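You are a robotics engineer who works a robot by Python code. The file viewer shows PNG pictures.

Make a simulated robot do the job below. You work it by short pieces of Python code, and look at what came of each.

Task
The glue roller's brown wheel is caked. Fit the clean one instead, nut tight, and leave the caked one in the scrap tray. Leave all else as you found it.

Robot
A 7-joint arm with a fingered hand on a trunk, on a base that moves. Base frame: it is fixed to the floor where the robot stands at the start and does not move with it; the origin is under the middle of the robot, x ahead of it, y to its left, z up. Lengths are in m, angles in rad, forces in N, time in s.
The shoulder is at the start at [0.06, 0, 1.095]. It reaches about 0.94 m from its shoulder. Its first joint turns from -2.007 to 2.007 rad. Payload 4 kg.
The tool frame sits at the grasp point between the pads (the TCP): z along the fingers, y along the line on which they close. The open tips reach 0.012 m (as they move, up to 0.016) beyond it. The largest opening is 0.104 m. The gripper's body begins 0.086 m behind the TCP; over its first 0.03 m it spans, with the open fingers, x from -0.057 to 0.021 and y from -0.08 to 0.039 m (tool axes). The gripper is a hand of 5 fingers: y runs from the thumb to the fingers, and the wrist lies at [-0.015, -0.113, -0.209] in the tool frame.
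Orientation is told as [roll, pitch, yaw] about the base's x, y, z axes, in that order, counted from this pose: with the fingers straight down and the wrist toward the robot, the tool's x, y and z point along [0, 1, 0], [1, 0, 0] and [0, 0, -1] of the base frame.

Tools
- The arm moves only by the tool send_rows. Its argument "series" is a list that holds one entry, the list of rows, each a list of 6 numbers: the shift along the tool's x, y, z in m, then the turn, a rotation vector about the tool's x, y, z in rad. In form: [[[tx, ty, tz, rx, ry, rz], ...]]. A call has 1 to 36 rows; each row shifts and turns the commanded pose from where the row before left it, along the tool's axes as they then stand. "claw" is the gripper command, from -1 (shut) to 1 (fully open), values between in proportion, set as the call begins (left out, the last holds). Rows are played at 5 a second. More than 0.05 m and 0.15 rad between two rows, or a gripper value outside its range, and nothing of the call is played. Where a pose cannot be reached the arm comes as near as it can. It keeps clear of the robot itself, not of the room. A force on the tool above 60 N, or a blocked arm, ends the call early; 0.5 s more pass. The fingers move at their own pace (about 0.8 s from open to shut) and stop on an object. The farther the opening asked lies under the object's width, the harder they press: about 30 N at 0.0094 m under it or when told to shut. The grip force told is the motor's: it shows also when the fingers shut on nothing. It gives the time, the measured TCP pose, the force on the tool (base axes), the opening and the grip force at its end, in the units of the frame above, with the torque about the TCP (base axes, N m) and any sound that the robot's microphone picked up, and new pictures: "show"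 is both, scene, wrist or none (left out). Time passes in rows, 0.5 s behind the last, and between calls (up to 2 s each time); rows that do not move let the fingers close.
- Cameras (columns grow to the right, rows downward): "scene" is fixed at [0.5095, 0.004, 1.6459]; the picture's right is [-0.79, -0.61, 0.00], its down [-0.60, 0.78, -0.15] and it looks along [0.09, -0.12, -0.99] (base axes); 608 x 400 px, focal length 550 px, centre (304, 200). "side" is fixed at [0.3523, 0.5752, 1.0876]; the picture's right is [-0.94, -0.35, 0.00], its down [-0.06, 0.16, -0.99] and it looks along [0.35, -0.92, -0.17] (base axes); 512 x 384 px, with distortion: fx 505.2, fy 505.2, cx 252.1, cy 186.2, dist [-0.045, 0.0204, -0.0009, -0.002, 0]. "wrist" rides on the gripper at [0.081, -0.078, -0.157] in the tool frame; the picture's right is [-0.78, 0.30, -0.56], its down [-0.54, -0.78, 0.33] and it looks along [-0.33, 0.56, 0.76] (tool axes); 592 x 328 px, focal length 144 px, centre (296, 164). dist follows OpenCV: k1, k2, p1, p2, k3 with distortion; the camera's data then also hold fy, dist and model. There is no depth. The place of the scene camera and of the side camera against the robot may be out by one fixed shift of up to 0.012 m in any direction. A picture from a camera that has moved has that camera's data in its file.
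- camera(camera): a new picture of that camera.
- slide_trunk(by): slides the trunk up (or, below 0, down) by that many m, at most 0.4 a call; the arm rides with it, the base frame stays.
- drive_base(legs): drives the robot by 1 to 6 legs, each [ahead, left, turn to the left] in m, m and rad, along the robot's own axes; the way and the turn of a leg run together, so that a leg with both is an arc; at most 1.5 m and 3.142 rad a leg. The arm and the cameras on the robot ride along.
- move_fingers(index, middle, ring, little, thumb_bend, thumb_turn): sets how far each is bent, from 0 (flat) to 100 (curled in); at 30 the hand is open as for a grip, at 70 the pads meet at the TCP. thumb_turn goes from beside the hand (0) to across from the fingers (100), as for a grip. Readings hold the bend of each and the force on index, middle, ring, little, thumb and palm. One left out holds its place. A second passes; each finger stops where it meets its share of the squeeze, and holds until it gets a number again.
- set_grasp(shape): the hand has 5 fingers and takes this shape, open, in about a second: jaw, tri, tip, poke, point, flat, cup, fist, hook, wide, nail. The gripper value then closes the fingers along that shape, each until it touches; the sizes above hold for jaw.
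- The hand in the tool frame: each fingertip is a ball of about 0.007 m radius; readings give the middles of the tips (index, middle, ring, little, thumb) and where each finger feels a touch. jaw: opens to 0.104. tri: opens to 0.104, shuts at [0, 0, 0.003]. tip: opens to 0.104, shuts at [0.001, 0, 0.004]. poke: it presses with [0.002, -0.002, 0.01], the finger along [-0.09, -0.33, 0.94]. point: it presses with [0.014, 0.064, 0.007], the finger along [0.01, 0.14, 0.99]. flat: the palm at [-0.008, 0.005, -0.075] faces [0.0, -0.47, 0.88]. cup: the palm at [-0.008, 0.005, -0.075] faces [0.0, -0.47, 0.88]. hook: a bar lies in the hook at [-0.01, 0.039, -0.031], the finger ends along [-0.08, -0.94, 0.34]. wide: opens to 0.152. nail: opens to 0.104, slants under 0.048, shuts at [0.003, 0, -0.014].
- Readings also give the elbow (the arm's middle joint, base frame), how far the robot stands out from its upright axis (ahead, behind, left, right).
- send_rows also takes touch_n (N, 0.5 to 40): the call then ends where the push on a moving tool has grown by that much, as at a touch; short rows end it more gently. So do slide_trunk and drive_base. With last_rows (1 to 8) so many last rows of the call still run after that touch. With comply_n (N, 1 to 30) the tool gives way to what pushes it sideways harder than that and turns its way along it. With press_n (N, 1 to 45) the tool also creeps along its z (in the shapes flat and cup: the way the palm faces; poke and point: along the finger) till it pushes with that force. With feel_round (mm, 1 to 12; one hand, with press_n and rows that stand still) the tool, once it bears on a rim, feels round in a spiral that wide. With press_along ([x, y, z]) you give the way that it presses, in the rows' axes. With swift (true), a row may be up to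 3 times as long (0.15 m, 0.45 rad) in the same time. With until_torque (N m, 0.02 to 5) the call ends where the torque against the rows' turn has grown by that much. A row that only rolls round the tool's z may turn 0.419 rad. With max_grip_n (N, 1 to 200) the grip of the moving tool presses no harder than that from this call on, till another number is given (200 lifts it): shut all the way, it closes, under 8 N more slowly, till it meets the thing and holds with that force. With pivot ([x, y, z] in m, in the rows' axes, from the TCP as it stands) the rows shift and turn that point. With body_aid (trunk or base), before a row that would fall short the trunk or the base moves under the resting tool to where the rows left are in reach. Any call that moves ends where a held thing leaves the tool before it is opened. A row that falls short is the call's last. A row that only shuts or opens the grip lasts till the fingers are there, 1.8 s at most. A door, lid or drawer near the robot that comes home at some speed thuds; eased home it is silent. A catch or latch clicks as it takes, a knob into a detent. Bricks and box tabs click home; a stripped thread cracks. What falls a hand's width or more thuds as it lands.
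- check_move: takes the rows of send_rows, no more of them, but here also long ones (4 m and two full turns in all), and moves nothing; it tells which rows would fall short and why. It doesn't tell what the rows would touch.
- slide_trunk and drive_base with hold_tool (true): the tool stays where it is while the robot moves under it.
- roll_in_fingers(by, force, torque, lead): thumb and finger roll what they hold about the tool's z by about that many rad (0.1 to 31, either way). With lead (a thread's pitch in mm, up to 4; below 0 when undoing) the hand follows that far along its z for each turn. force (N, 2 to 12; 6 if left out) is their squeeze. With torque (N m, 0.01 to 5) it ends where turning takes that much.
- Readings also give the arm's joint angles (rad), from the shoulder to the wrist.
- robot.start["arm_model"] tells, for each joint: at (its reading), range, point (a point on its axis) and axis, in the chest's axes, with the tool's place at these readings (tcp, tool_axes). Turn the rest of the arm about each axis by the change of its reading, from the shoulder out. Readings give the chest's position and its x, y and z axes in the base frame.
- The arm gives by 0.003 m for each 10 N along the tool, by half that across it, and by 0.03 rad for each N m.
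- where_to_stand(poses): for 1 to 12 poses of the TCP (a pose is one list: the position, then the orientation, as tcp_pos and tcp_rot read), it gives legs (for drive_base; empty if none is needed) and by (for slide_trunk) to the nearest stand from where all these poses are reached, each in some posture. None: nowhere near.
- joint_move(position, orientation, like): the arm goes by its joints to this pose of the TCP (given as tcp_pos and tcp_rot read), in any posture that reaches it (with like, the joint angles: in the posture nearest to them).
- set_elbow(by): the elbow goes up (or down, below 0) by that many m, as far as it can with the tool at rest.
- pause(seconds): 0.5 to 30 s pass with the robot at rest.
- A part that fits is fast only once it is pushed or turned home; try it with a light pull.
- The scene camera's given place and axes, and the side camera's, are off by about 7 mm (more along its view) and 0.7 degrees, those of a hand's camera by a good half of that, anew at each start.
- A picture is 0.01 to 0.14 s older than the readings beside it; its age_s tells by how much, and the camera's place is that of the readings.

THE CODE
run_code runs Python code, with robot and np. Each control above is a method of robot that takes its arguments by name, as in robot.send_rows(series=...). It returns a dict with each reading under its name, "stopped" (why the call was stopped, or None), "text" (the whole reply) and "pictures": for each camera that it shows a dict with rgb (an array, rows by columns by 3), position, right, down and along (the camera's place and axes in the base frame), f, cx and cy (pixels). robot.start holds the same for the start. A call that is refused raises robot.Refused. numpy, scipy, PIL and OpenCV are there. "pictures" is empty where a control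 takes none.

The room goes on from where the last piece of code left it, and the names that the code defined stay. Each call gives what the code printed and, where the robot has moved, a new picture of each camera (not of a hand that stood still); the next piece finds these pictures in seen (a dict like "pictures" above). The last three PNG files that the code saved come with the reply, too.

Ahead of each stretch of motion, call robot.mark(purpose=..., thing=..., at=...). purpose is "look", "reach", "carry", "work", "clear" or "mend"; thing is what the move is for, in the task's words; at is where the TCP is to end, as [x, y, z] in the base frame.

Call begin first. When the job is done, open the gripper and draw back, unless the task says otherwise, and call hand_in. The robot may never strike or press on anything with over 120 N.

Request:
begin()

```text
The code runs in /workdir/runs/start0.
clock: 0.0
tcp_pos: [0.4476, -0.172, 1.0657]
tcp_rot: [0.0, 0.002, 0.0]
contact_force: [0.2, 0.4, 0.6]
torque: [-0.05, 0.01, 0.02]
finger_gap: 0.1035
gripper_force: 0.0
shape: jaw
bend: [30.0, 30.0, 30.0, 30.0, 30.0, 97.0]
finger forces: [0.0, 0.0, 0.1, 0.1, 0.0, 0.0]
fingertips: [[0.0067, 0.0577, 0.0036], [-0.0112, 0.0595, 0.0044], [-0.0274, 0.0591, -0.0001], [-0.0427, 0.0563, -0.0193], [0.0001, -0.0592, 0.0019]]
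joint angles: [1.88, 0.447, 1.548, 2.002, -0.332, 0.538, -0.241]
elbow: [0.0152, -0.1455, 1.4124]
trunk travel left (down, up): [-0.675, 0.315]
robot x, y, heading: [0.0028, 0.0002, 0.001]
stands out: [0.524, 0.276, 0.276, 0.276]
chest position: [0.0004, -0.0005, 1.0946]
chest axes: [[1.0, 0.0, -0.0005], [0.0, 1.0, 0.0002], [0.0005, -0.0002, 1.0]]
at 0 s; pictures: scene, wrist, side
```

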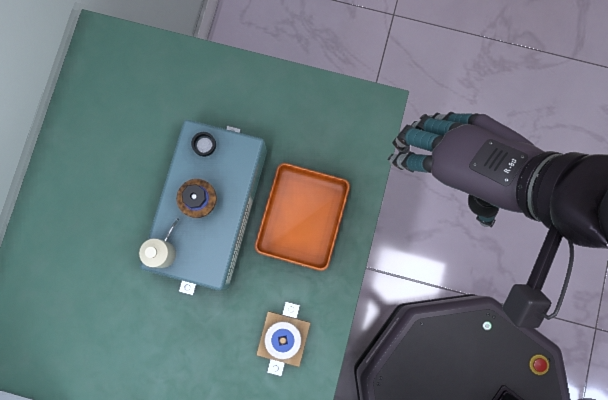

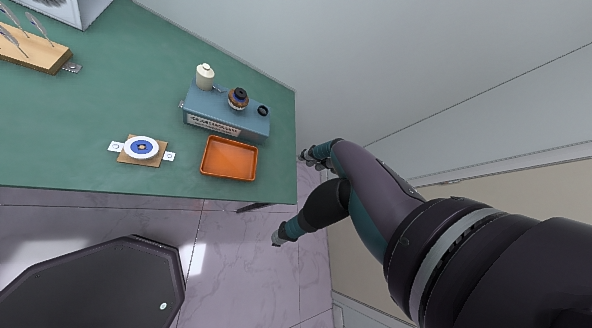

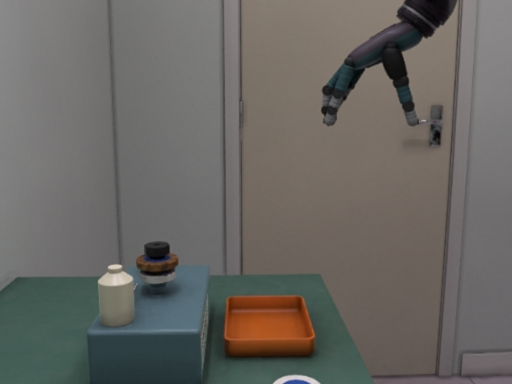

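```python
from PIL import Image
import cv2
s=robot.start
print(s.keys())
for k,v in s['pictures'].items():
    print(k,{a:b for a,b in v.items() if a!='rgb'})
print(s['arm_model'])
def crop(img,box,scale,name):
    im=Image.fromarray(img).crop(box)
    im=im.resize((im.width*scale,im.height*scale),Image.BICUBIC); im.save(name)
P=s['pictures']
crop(P['scene']['rgb'],(120,100,370,400),4,'a.png')
crop(P['side']['rgb'],(70,220,350,384),5,'b.png')
crop(P['wrist']['rgb'],(90,50,300,200),6,'c.png')
```

```text
dict_keys(['stopped', 'text', 'clock', 'tcp_pos', 'tcp_rot', 'contact_force', 'torque', 'finger_gap', 'gripper_force', 'shape', 'bend', 'finger forces', 'fingertips', 'joint angles', 'elbow', 'trunk travel left (down, up)', 'robot x, y, heading', 'stands out', 'chest position', 'chest axes', 'pictures', 'arm_model'])
scene {'position': array([0.5095, 0.004 , 1.6459]), 'right': array([-0.7933, -0.6088,  0.    ]), 'down': array([-0.6019,  0.7843, -0.1505]), 'along': array([ 0.0916, -0.1194, -0.9886]), 'f': 549.5, 'cx': 304.0, 'cy': 200.0, 'age_s': 0.121}
wrist {'position': array([ 0.3697, -0.0916,  1.2231]), 'right': array([ 0.2983, -0.7761,  0.5557]), 'down': array([-0.776 , -0.5361, -0.3323]), 'along': array([ 0.5559, -0.332 , -0.7621]), 'f': 144.5, 'cx': 296.0, 'cy': 164.0, 'age_s': 0.112}
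side {'position': array([0.3523, 0.5752, 1.0876]), 'right': array([-0.9367, -0.3501,  0.    ]), 'down': array([-0.058 ,  0.1551, -0.9862]), 'along': array([ 0.3452, -0.9238, -0.1656]), 'f': 505.2, 'cx': 252.1, 'cy': 186.2, 'fy': 505.2, 'dist': array([-0.045 ,  0.0204, -0.0009, -0.002 ,  0.    ]), 'model': 'radial', 'age_s': 0.104}
{'at': [1.87972, 0.44628, 1.54723, 2.00207, -0.33126, 0.53809, -0.24103], 'range': [[-1.95477, 1.95477], [-0.31416, 2.70526], [-2.56563, 2.56563], [0.03491, 2.6529], [-2.86234, 2.86234], [-2.00713, 2.00713], [-3.00197, 3.00197]], 'point': [[0.0595, 0.0002, -0.0999], [0.0594, 0.0002, 0.0001], [0.0456, -0.0429, 0.0949], [0.0133, -0.1436, 0.3159], [0.1157, -0.1573, 0.2727], [0.3333, -0.1866, 0.1808], [0.3755, -0.1866, 0.1249]], 'axis': [[0.0005, -0.0002, -1.0], [0.9526, -0.3041, 0.0006], [-0.1317, -0.4109, 0.9021], [0.2964, 0.8521, 0.4314], [0.9144, -0.1227, -0.3858], [0.1906, 0.9712, 0.1427], [0.602, -0.0008, -0.7985]], 'slides': [False, False, False, False, False, False, False], 'tcp': [0.4469, -0.1718, -0.0284], 'tool_axes': [[-0.0001, 1.0, -0.0011], [1.0, 0.0001, 0.0002], [0.0002, -0.0011, -1.0]]}
at 0 s; pictures: a.png, b.png, c.png
```

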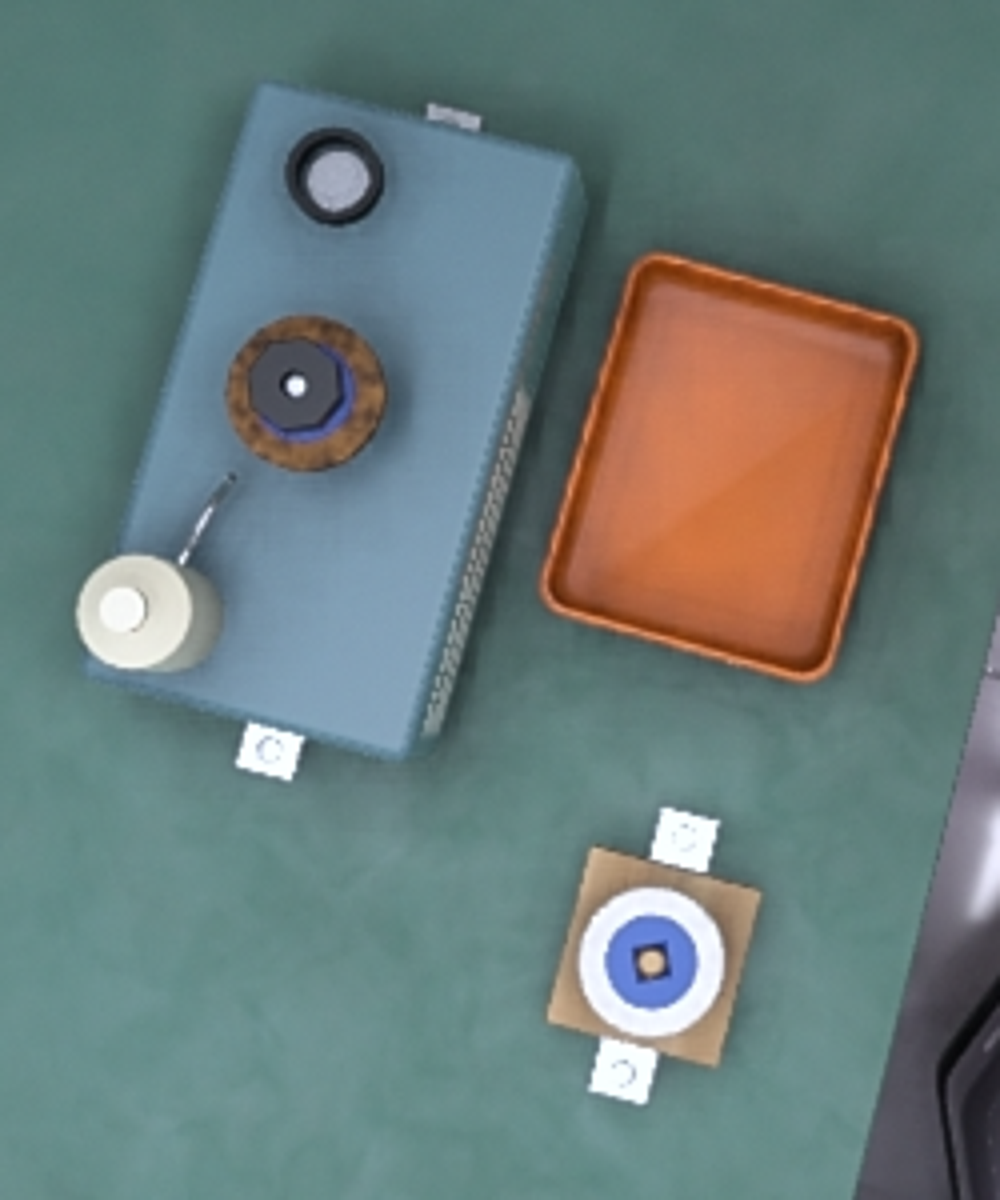

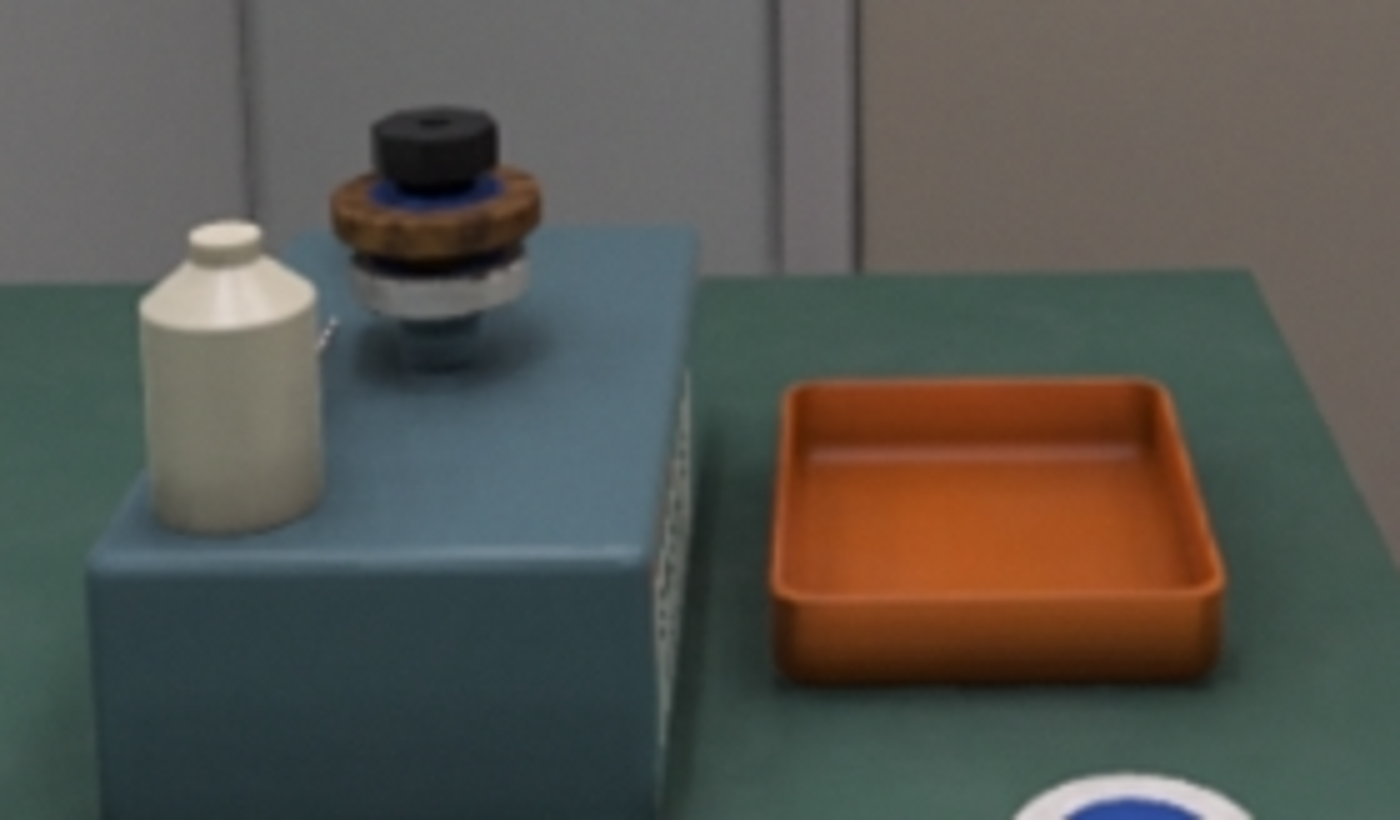

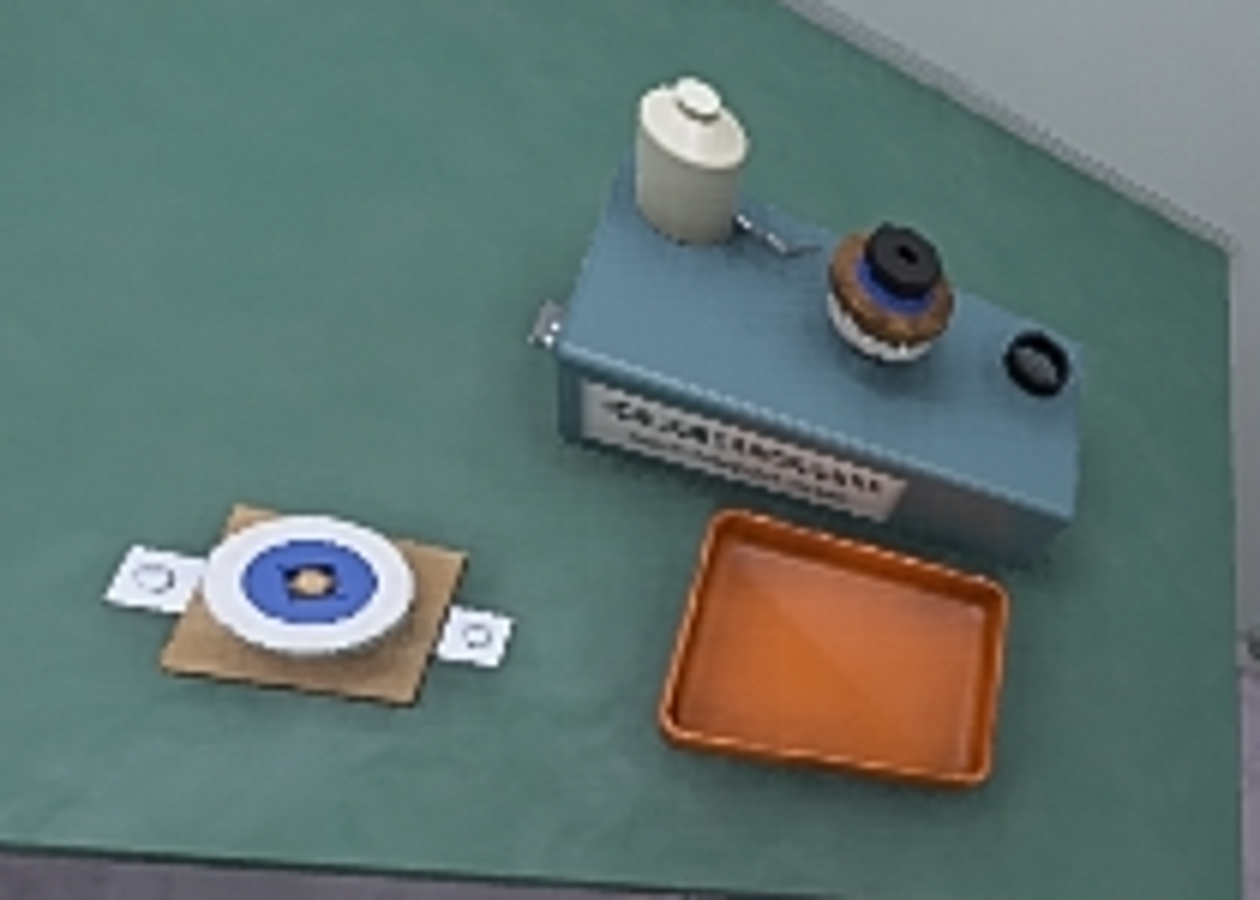

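```python
def avg(cam,n=8):
    ims=[];
    for i in range(n):
        r=robot.camera(camera=cam); p=r['pictures'][cam]; ims.append(p['rgb'].astype(float))
    p=dict(p); p['rgb']=np.clip(np.mean(ims,0),0,255).astype(np.uint8); p['f_rgb']=np.mean(ims,0); return p
A0={c:avg(c) for c in ['scene','side','wrist']}
def ray(p,u,v):
    if 'dist' in p:
        K=np.array([[p['f'],0,p['cx']],[0,p.get('fy',p['f']),p['cy']],[0,0,1]])
        x,y=cv2.undistortPoints(np.array([[[u,v]]],float),K,np.array(p['dist']))[0,0]
    else:
        x=(u-p['cx'])/p['f']; y=(v-p['cy'])/p['f']
    d=p['right']*x+p['down']*y+p['along']; return np.array(p['position']),d/np.linalg.norm(d)
def proj(p,X):
    X=np.atleast_2d(X)-p['position']; c=np.stack([X@p['right'],X@p['down'],X@p['along']],1)
    K=np.array([[p['f'],0,p['cx']],[0,p.get('fy',p['f']),p['cy']],[0,0,1]])
    uv,_=cv2.projectPoints(c,np.zeros(3),np.zeros(3),K,np.array(p.get('dist',np.zeros(5)),float))
    return uv[:,0]
def tri(*obs):
    M=np.zeros((3,3));b=np.zeros(3);R=[]
    for p,u,v in obs:
        o,d=ray(p,u,v);Q=np.eye(3)-np.outer(d,d);M+=Q;b+=Q@o;R.append((o,Q))
    X=np.linalg.solve(M,b); return X,[round(float(np.linalg.norm(Q@(X-o))),4) for o,Q in R]
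def onz(p,u,v,z):
    o,d=ray(p,u,v); return o+d*(z-o[2])/d[2]
def crop(img,box,scale,name,gamma=1.0):
    img=(255*(img/255.)**gamma).astype(np.uint8)
    im=Image.fromarray(img).crop(box)
    im=im.resize((im.width*scale,im.height*scale),Image.LANCZOS); im.save(name)
crop(A0['scene']['rgb'],(165,120,245,230),10,'a.png',0.7)
crop(A0['side']['rgb'],(120,230,200,305),14,'b.png',0.6)
crop(A0['wrist']['rgb'],(175,80,280,150),12,'c.png',0.8)
```

```text
at 0 s; pictures: a.png, b.png, c.png
```

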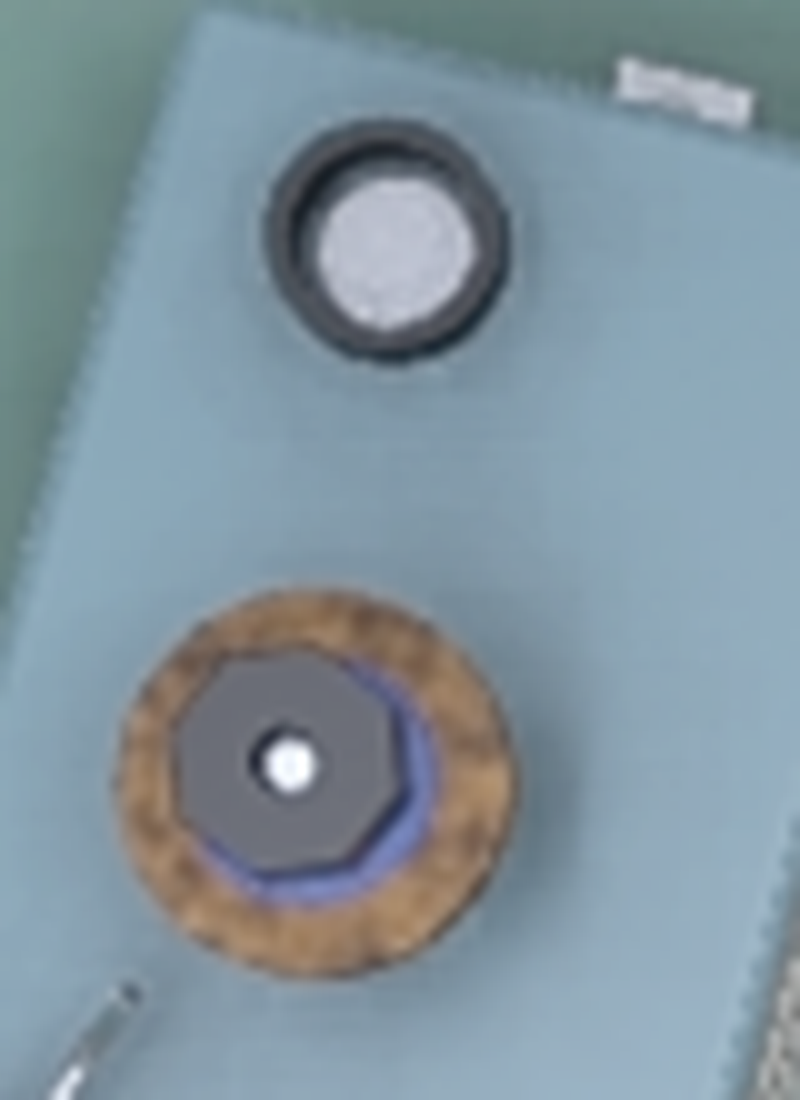

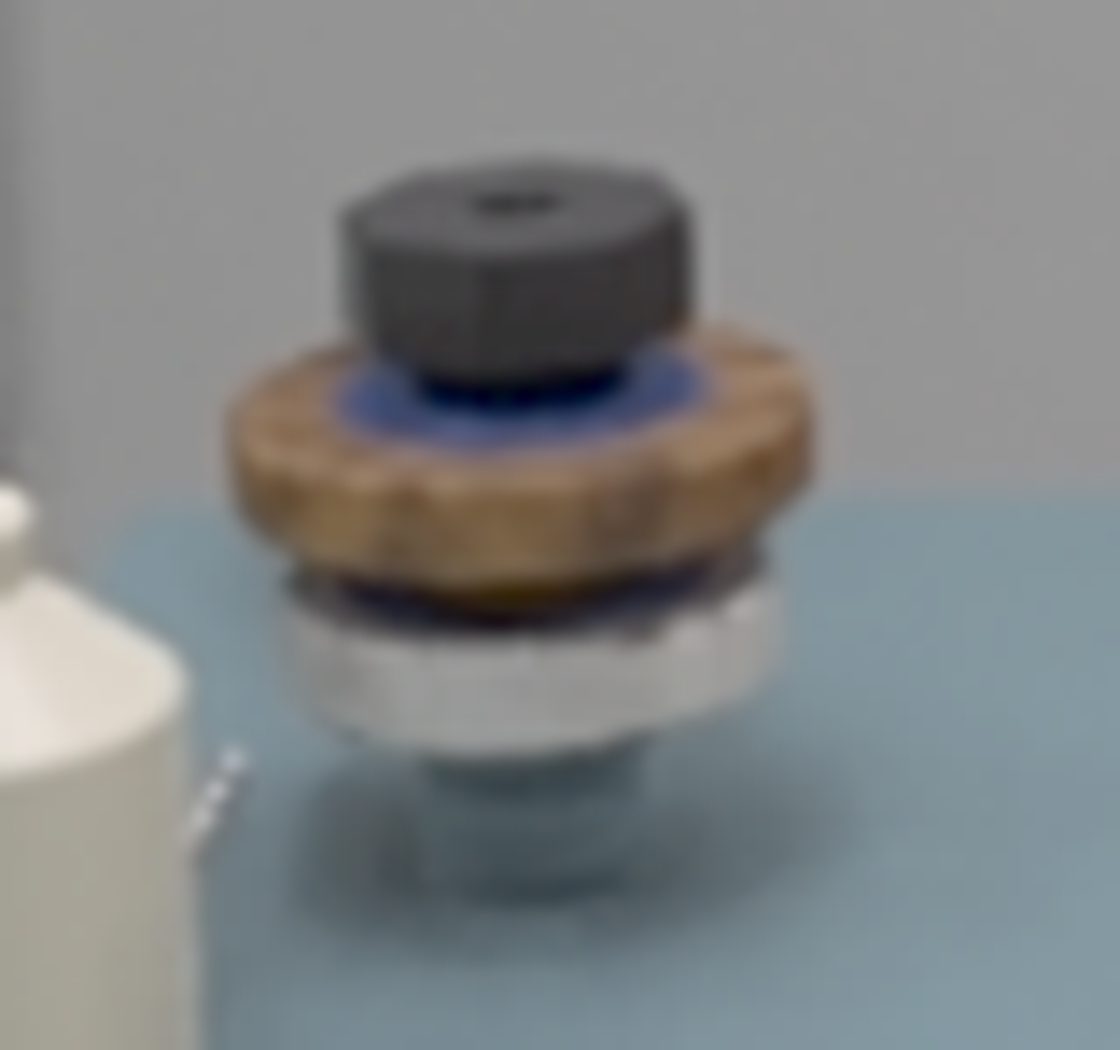

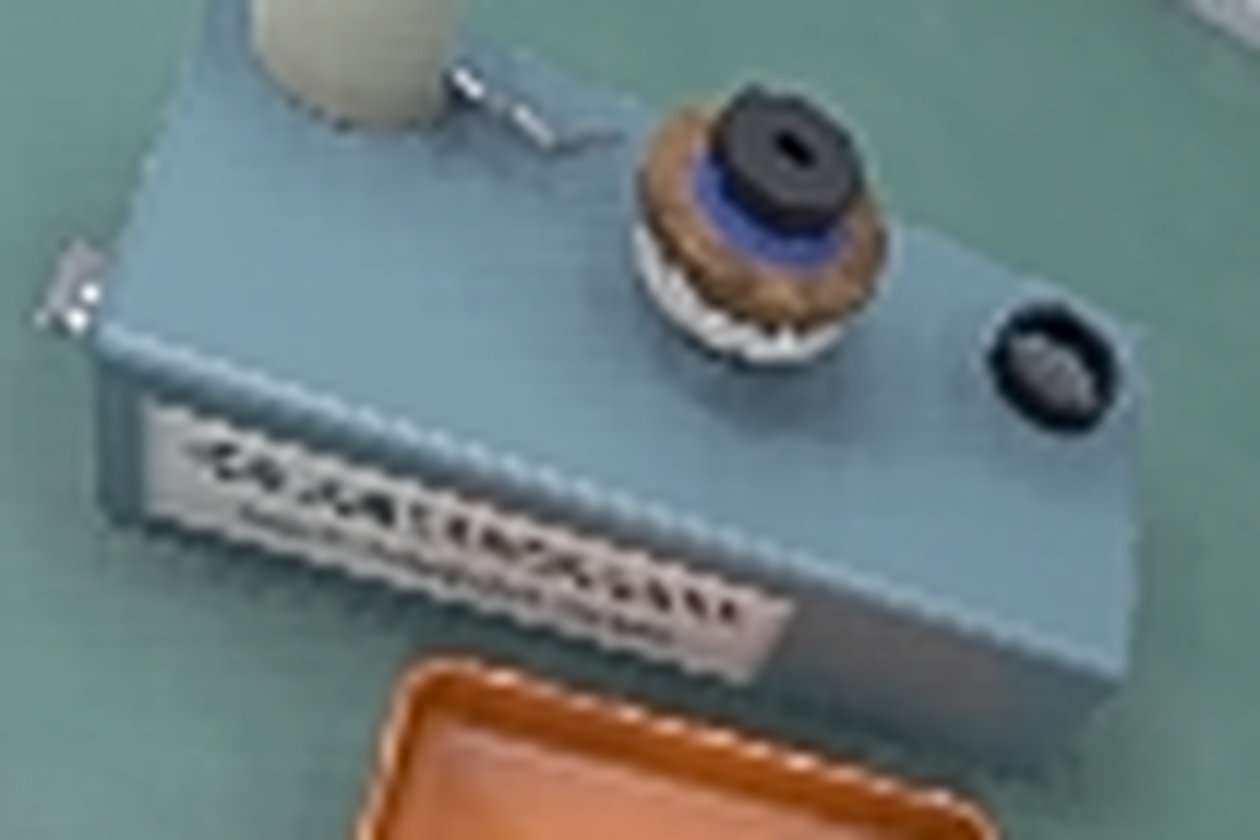

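```python
sc,sd,wr=A0['scene'],A0['side'],A0['wrist']
def px(box,scale,x,y): return (box[0]+x/scale-0.5, box[1]+y/scale-0.5)
nut_sc=px((165,120),10,286,758); nut_sd=px((120,230),14,516,205); nut_wr=px((175,80),12,792,146)
print('nut top',tri((sc,*nut_sc),(sd,*nut_sd)),tri((sc,*nut_sc),(wr,*nut_wr)),tri((sd,*nut_sd),(wr,*nut_wr)),tri((sc,*nut_sc),(sd,*nut_sd),(wr,*nut_wr)))
# bottle top
b_sc=px((120,100),4,122,609); b_sd=px((70,220),5,226,236); b_wr=px((90,50),6,697,97)
print('bottle',tri((sc,*b_sc),(sd,*b_sd)),tri((sc,*b_sc),(sd,*b_sd),(wr,*b_wr)))
# machine corner near (front-left)
c_sc=px((120,100),4,408,757); c_sd=px((70,220),5,648,555); c_wr=px((90,50),6,558,345)
print('mach corner',tri((sc,*c_sc),(sd,*c_sd)),tri((sc,*c_sc),(sd,*c_sd),(wr,*c_wr)))
c_sc=px((120,100),4,573,156); c_sd=px((70,220),5,696,230); c_wr=px((90,50),6,1075,515)
print('mach corner2',tri((sc,*c_sc),(sd,*c_sd)),tri((sc,*c_sc),(sd,*c_sd),(wr,*c_wr)))
# table corner
print('table corner',tri((sc,408.5,90.5),(sd,*px((70,220),5,1250,269))),tri((sc,408.5,90.5),(sd,*px((70,220),5,1250,269)),(wr,297,204)))
# clean wheel
w_sc=px((120,100),4,652,962); w_wr=px((90,50),6,311,581)
print('clean',tri((sc,*w_sc),(wr,*w_wr)))
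# tray corners
for a,b,c in [((642,253),(790,380),(1008,585)),((918,322),(1165,380),(990,785)),((825,682),(1224,595),(660,745)),((540,605),(772,595),(715,508))]:
    print('tray',tri((sc,*px((120,100),4,*a)),(sd,*px((70,220),5,*b)),(wr,*px((90,50),6,*c))))
crop(A0['scene']['rgb'],(250,295,320,385),12,'a.png',1.3)
crop(A0['side']['rgb'],(260,360,340,384),14,'b.png',1)
crop(A0['wrist']['rgb'],(100,125,180,175),14,'c.png',1.2)
```

```text
nut top (array([0.70460535, 0.00168329, 0.89703051]), [0.0003, 0.0003]) (array([0.70396661, 0.00216056, 0.89741854]), [0.0007, 0.0007]) (array([0.70407153, 0.00286938, 0.89730723]), [0.0002, 0.0002]) (array([0.70426884, 0.00226168, 0.89719032]), [0.0007, 0.0003, 0.0007])
bottle (array([0.70265712, 0.09799132, 0.89548582]), [0.0007, 0.0007]) (array([0.70203395, 0.09896525, 0.89611322]), [0.0014, 0.0006, 0.0011])
mach corner (array([0.60135983, 0.08387024, 0.82601829]), [0.0, 0.0]) (array([0.60072302, 0.08624921, 0.82845173]), [0.0026, 0.0013, 0.0027])
mach corner2 (array([ 0.692694  , -0.13255441,  0.82655055]), [0.0011, 0.0011]) (array([ 0.69244365, -0.13151439,  0.82711614]), [0.0012, 0.0014, 0.001])
table corner (array([ 0.56322258, -0.36096453,  0.75384766]), [0.0028, 0.0028]) (array([ 0.56215441, -0.36112455,  0.75285852]), [0.0039, 0.002, 0.0025])
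clean (array([0.4815792 , 0.09309193, 0.7874871 ]), [0.003, 0.003])
tray (array([ 0.65598055, -0.12388398,  0.78381107]), [0.001, 0.0008, 0.0009])
tray (array([ 0.54787281, -0.17052312,  0.78059658]), [0.0044, 0.0031, 0.0017])
tray (array([ 0.49162738, -0.03377358,  0.77864177]), [0.0037, 0.0015, 0.0045])
tray (array([0.60094759, 0.01269693, 0.7826314 ]), [0.0022, 0.0007, 0.0026])
at 0 s; pictures: a.png, b.png, c.png
```

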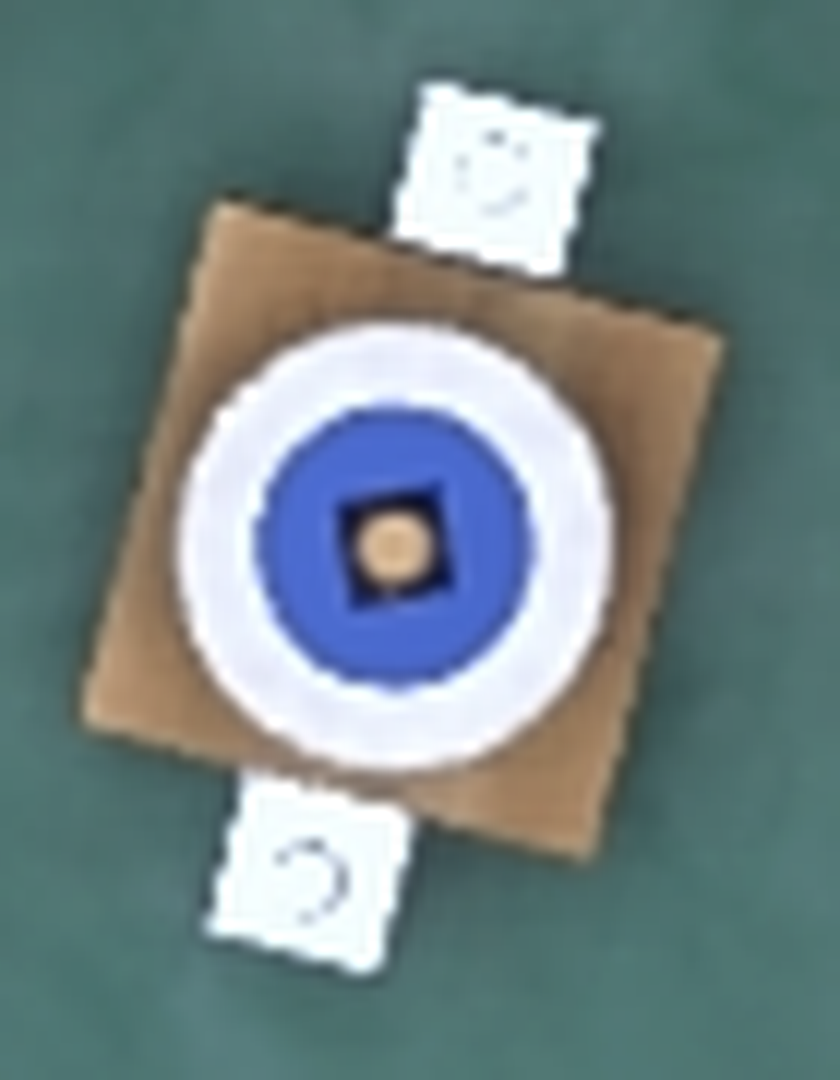

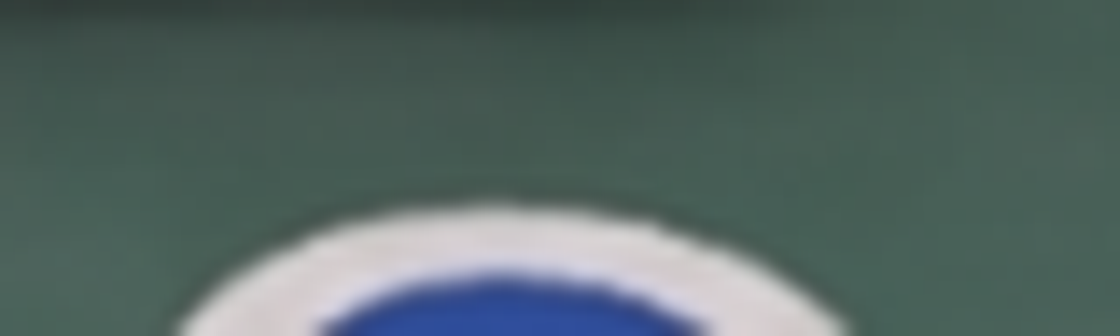

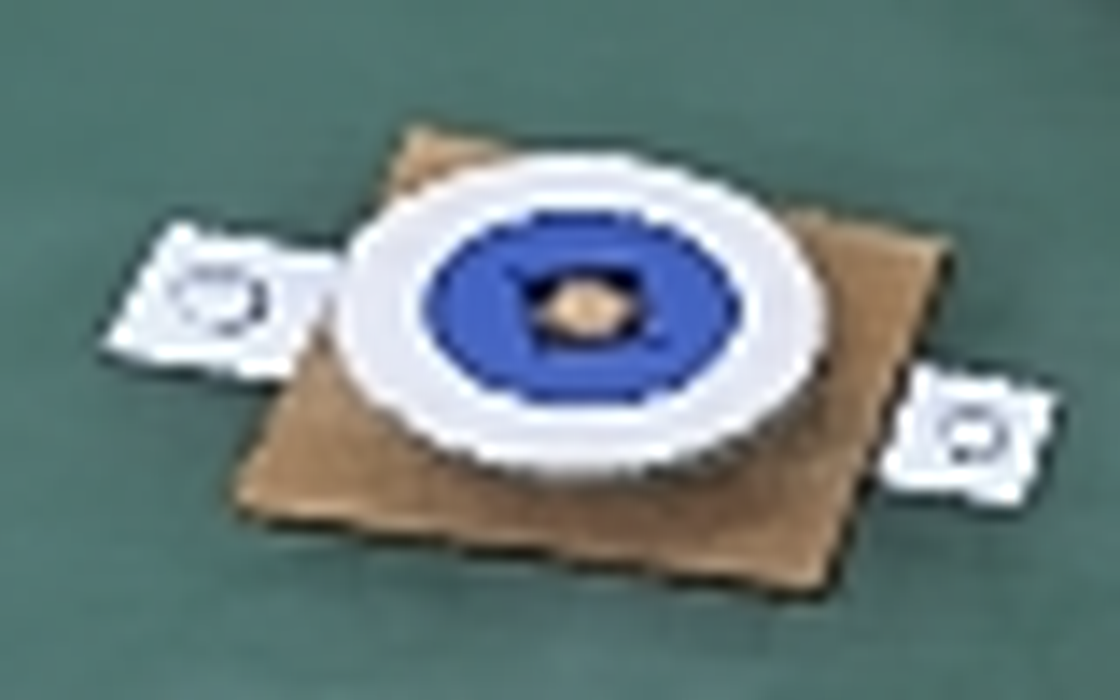

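```python
A0['wrist']=wr=avg('wrist',16)
c1=np.array([0.601,0.086,0.828]); c2=np.array([0.6924,-0.1315,0.828])
def rect(p,o,ex,ey,w,h,res=0.0002):
    gx,gy=np.meshgrid(np.arange(0,w,res),np.arange(0,h,res))
    X=o+gx[...,None]*ex+gy[...,None]*ey
    uv=proj(p,X.reshape(-1,3)).reshape(*gx.shape,2).astype(np.float32)
    return cv2.remap(p['rgb'],uv[...,0],uv[...,1],cv2.INTER_CUBIC)
ex=(c2-c1)/np.linalg.norm(c2-c1); print(ex, np.degrees(np.arctan2(ex[1],ex[0])))
ims=[rect(p,c1-0.01*ex+np.array([0,0,0.01]),ex,np.array([0,0,-1.]),0.25,0.09) for p in (wr,sc)]
Image.fromarray(np.vstack(ims)).save('a.png')
Image.fromarray(wr['rgb']).resize((1184,656),Image.LANCZOS).save('b.png')
```

```text
[ 0.38741263 -0.92190642  0.        ] -67.20639878970216
at 0 s; pictures: a.png, b.png
```

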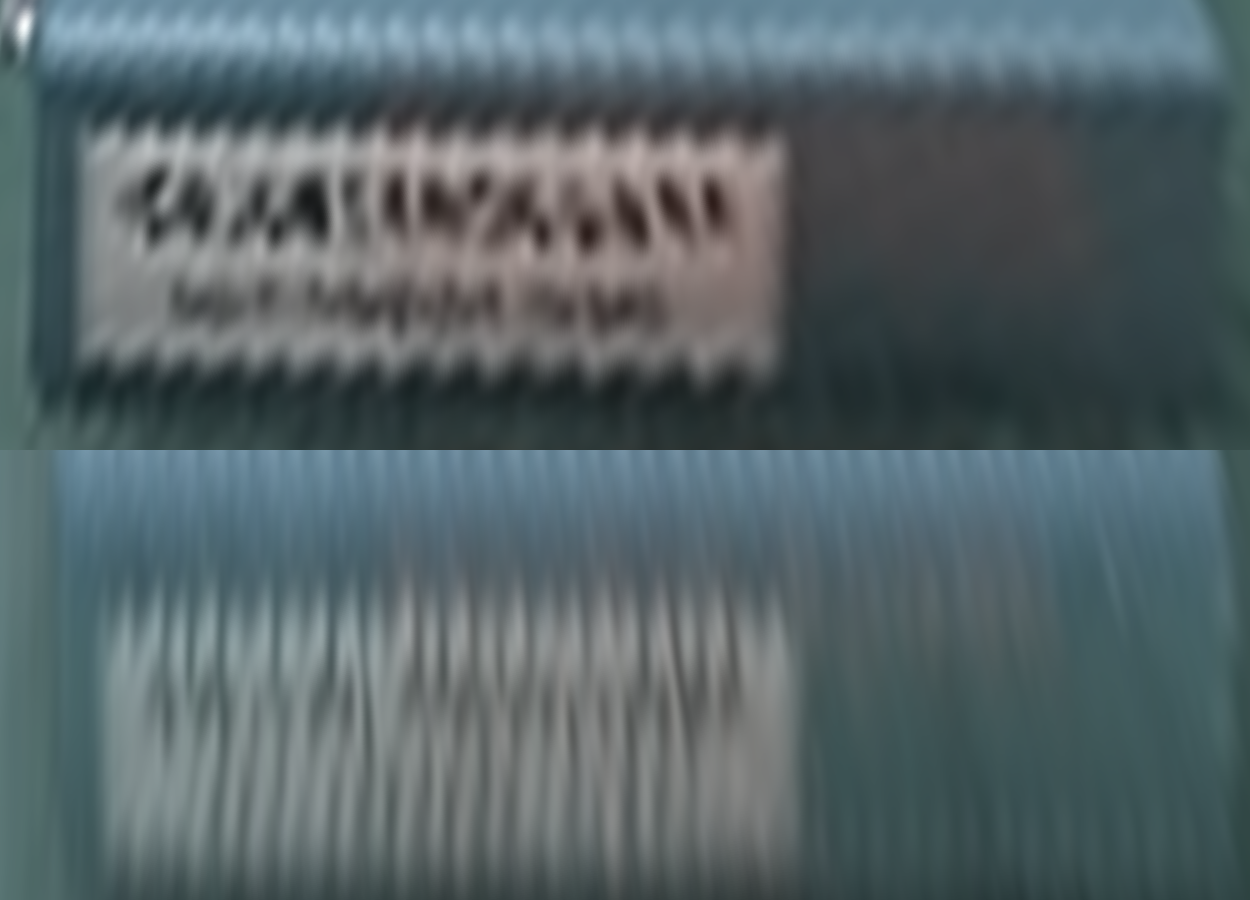

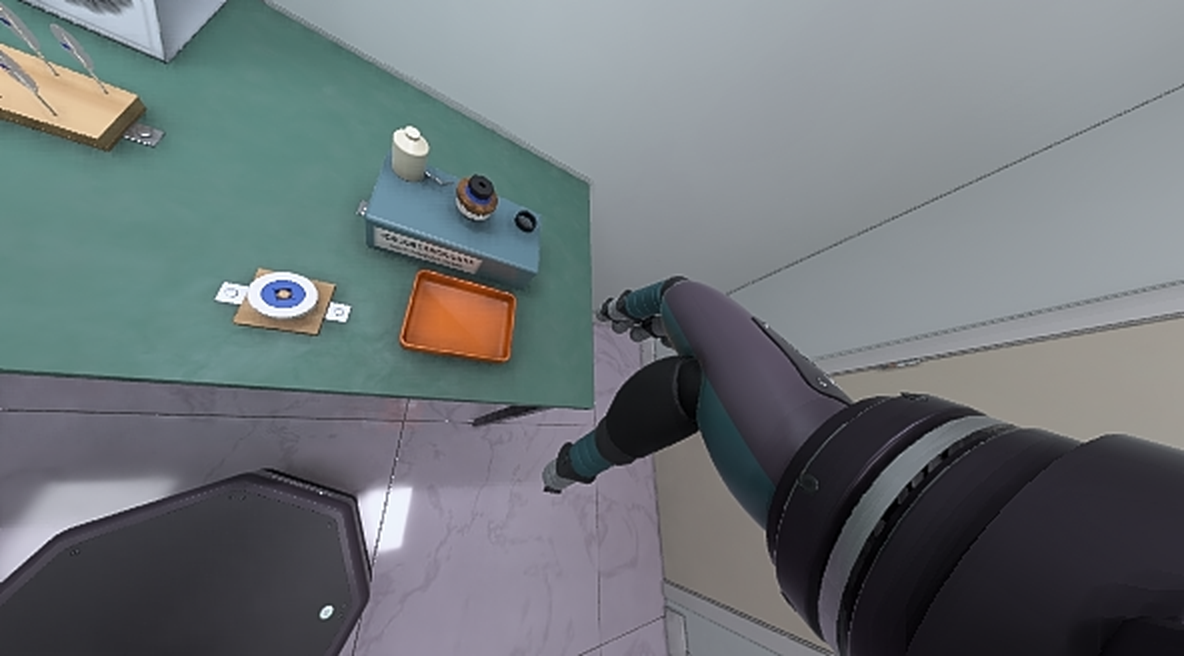

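```python
from scipy.spatial.transform import Rotation as Ro
from PIL import ImageDraw
R0=np.array([[0,1,0],[1,0,0],[0,0,-1.]]).T
def Rm(rpy): return Ro.from_euler('xyz',rpy).as_matrix()@R0
def tips(r): return np.array(r['tcp_pos'])+np.array(r['fingertips'])@Rm(r['tcp_rot']).T
def over(p,box,scale,pts,name,gamma=0.8,rad=None,lines=None):
    img=(255*(p['rgb']/255.)**gamma).astype(np.uint8)
    im=Image.fromarray(img).crop(box); im=im.resize((im.width*scale,im.height*scale),Image.LANCZOS)
    d=ImageDraw.Draw(im)
    if pts is not None and len(pts):
      for X,(u,v) in zip(pts,proj(p,pts)):
        x=(u+0.5-box[0])*scale;y=(v+0.5-box[1])*scale
        d.ellipse([x-2,y-2,x+2,y+2],fill='red')
        if rad:
            rr=rad*p['f']/((X-p['position'])@p['along'])*scale; d.ellipse([x-rr,y-rr,x+rr,y+rr],outline='yellow')
    for L in lines or []:
        uv=(proj(p,L)+0.5-np.array(box[:2]))*scale
        d.line([tuple(q) for q in uv],fill='red',width=1)
    if name: im.save(name)
    return im
T=tips(s)
over(sd,(300,40,440,140),9,T,'a.png',rad=0.007)
over(sc,(375,100,515,240),8,T,'b.png',rad=0.007)
over(wr,(255,130,355,260),8,T,'c.png',rad=0.007)
for pose in [[0.704,0.002,0.89,0,0,0],[0.704,0.002,0.89,0,0,0.8],[0.704,0.002,0.89,0,0,-0.8],[0.48,0.093,0.775,0,0,0],[0.575,-0.08,0.77,0,0,0]]:
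    print(robot.where_to_stand(poses=[pose]))
```

```text
{'stopped': None, 'text': 'legs: []\nby: 0.0', 'legs': [], 'by': 0.0, 'pictures': {}}
{'stopped': None, 'text': 'legs: [[0.075, 0.0, 0.0]]\nby: 0.0', 'legs': [[0.075, 0.0, 0.0]], 'by': 0.0, 'pictures': {}}
{'stopped': None, 'text': 'legs: []\nby: 0.0', 'legs': [], 'by': 0.0, 'pictures': {}}
{'stopped': None, 'text': 'legs: []\nby: 0.0', 'legs': [], 'by': 0.0, 'pictures': {}}
{'stopped': None, 'text': 'legs: []\nby: 0.0', 'legs': [], 'by': 0.0, 'pictures': {}}
at 0 s; pictures: scene, wrist, side, a.png, b.png, c.png
```

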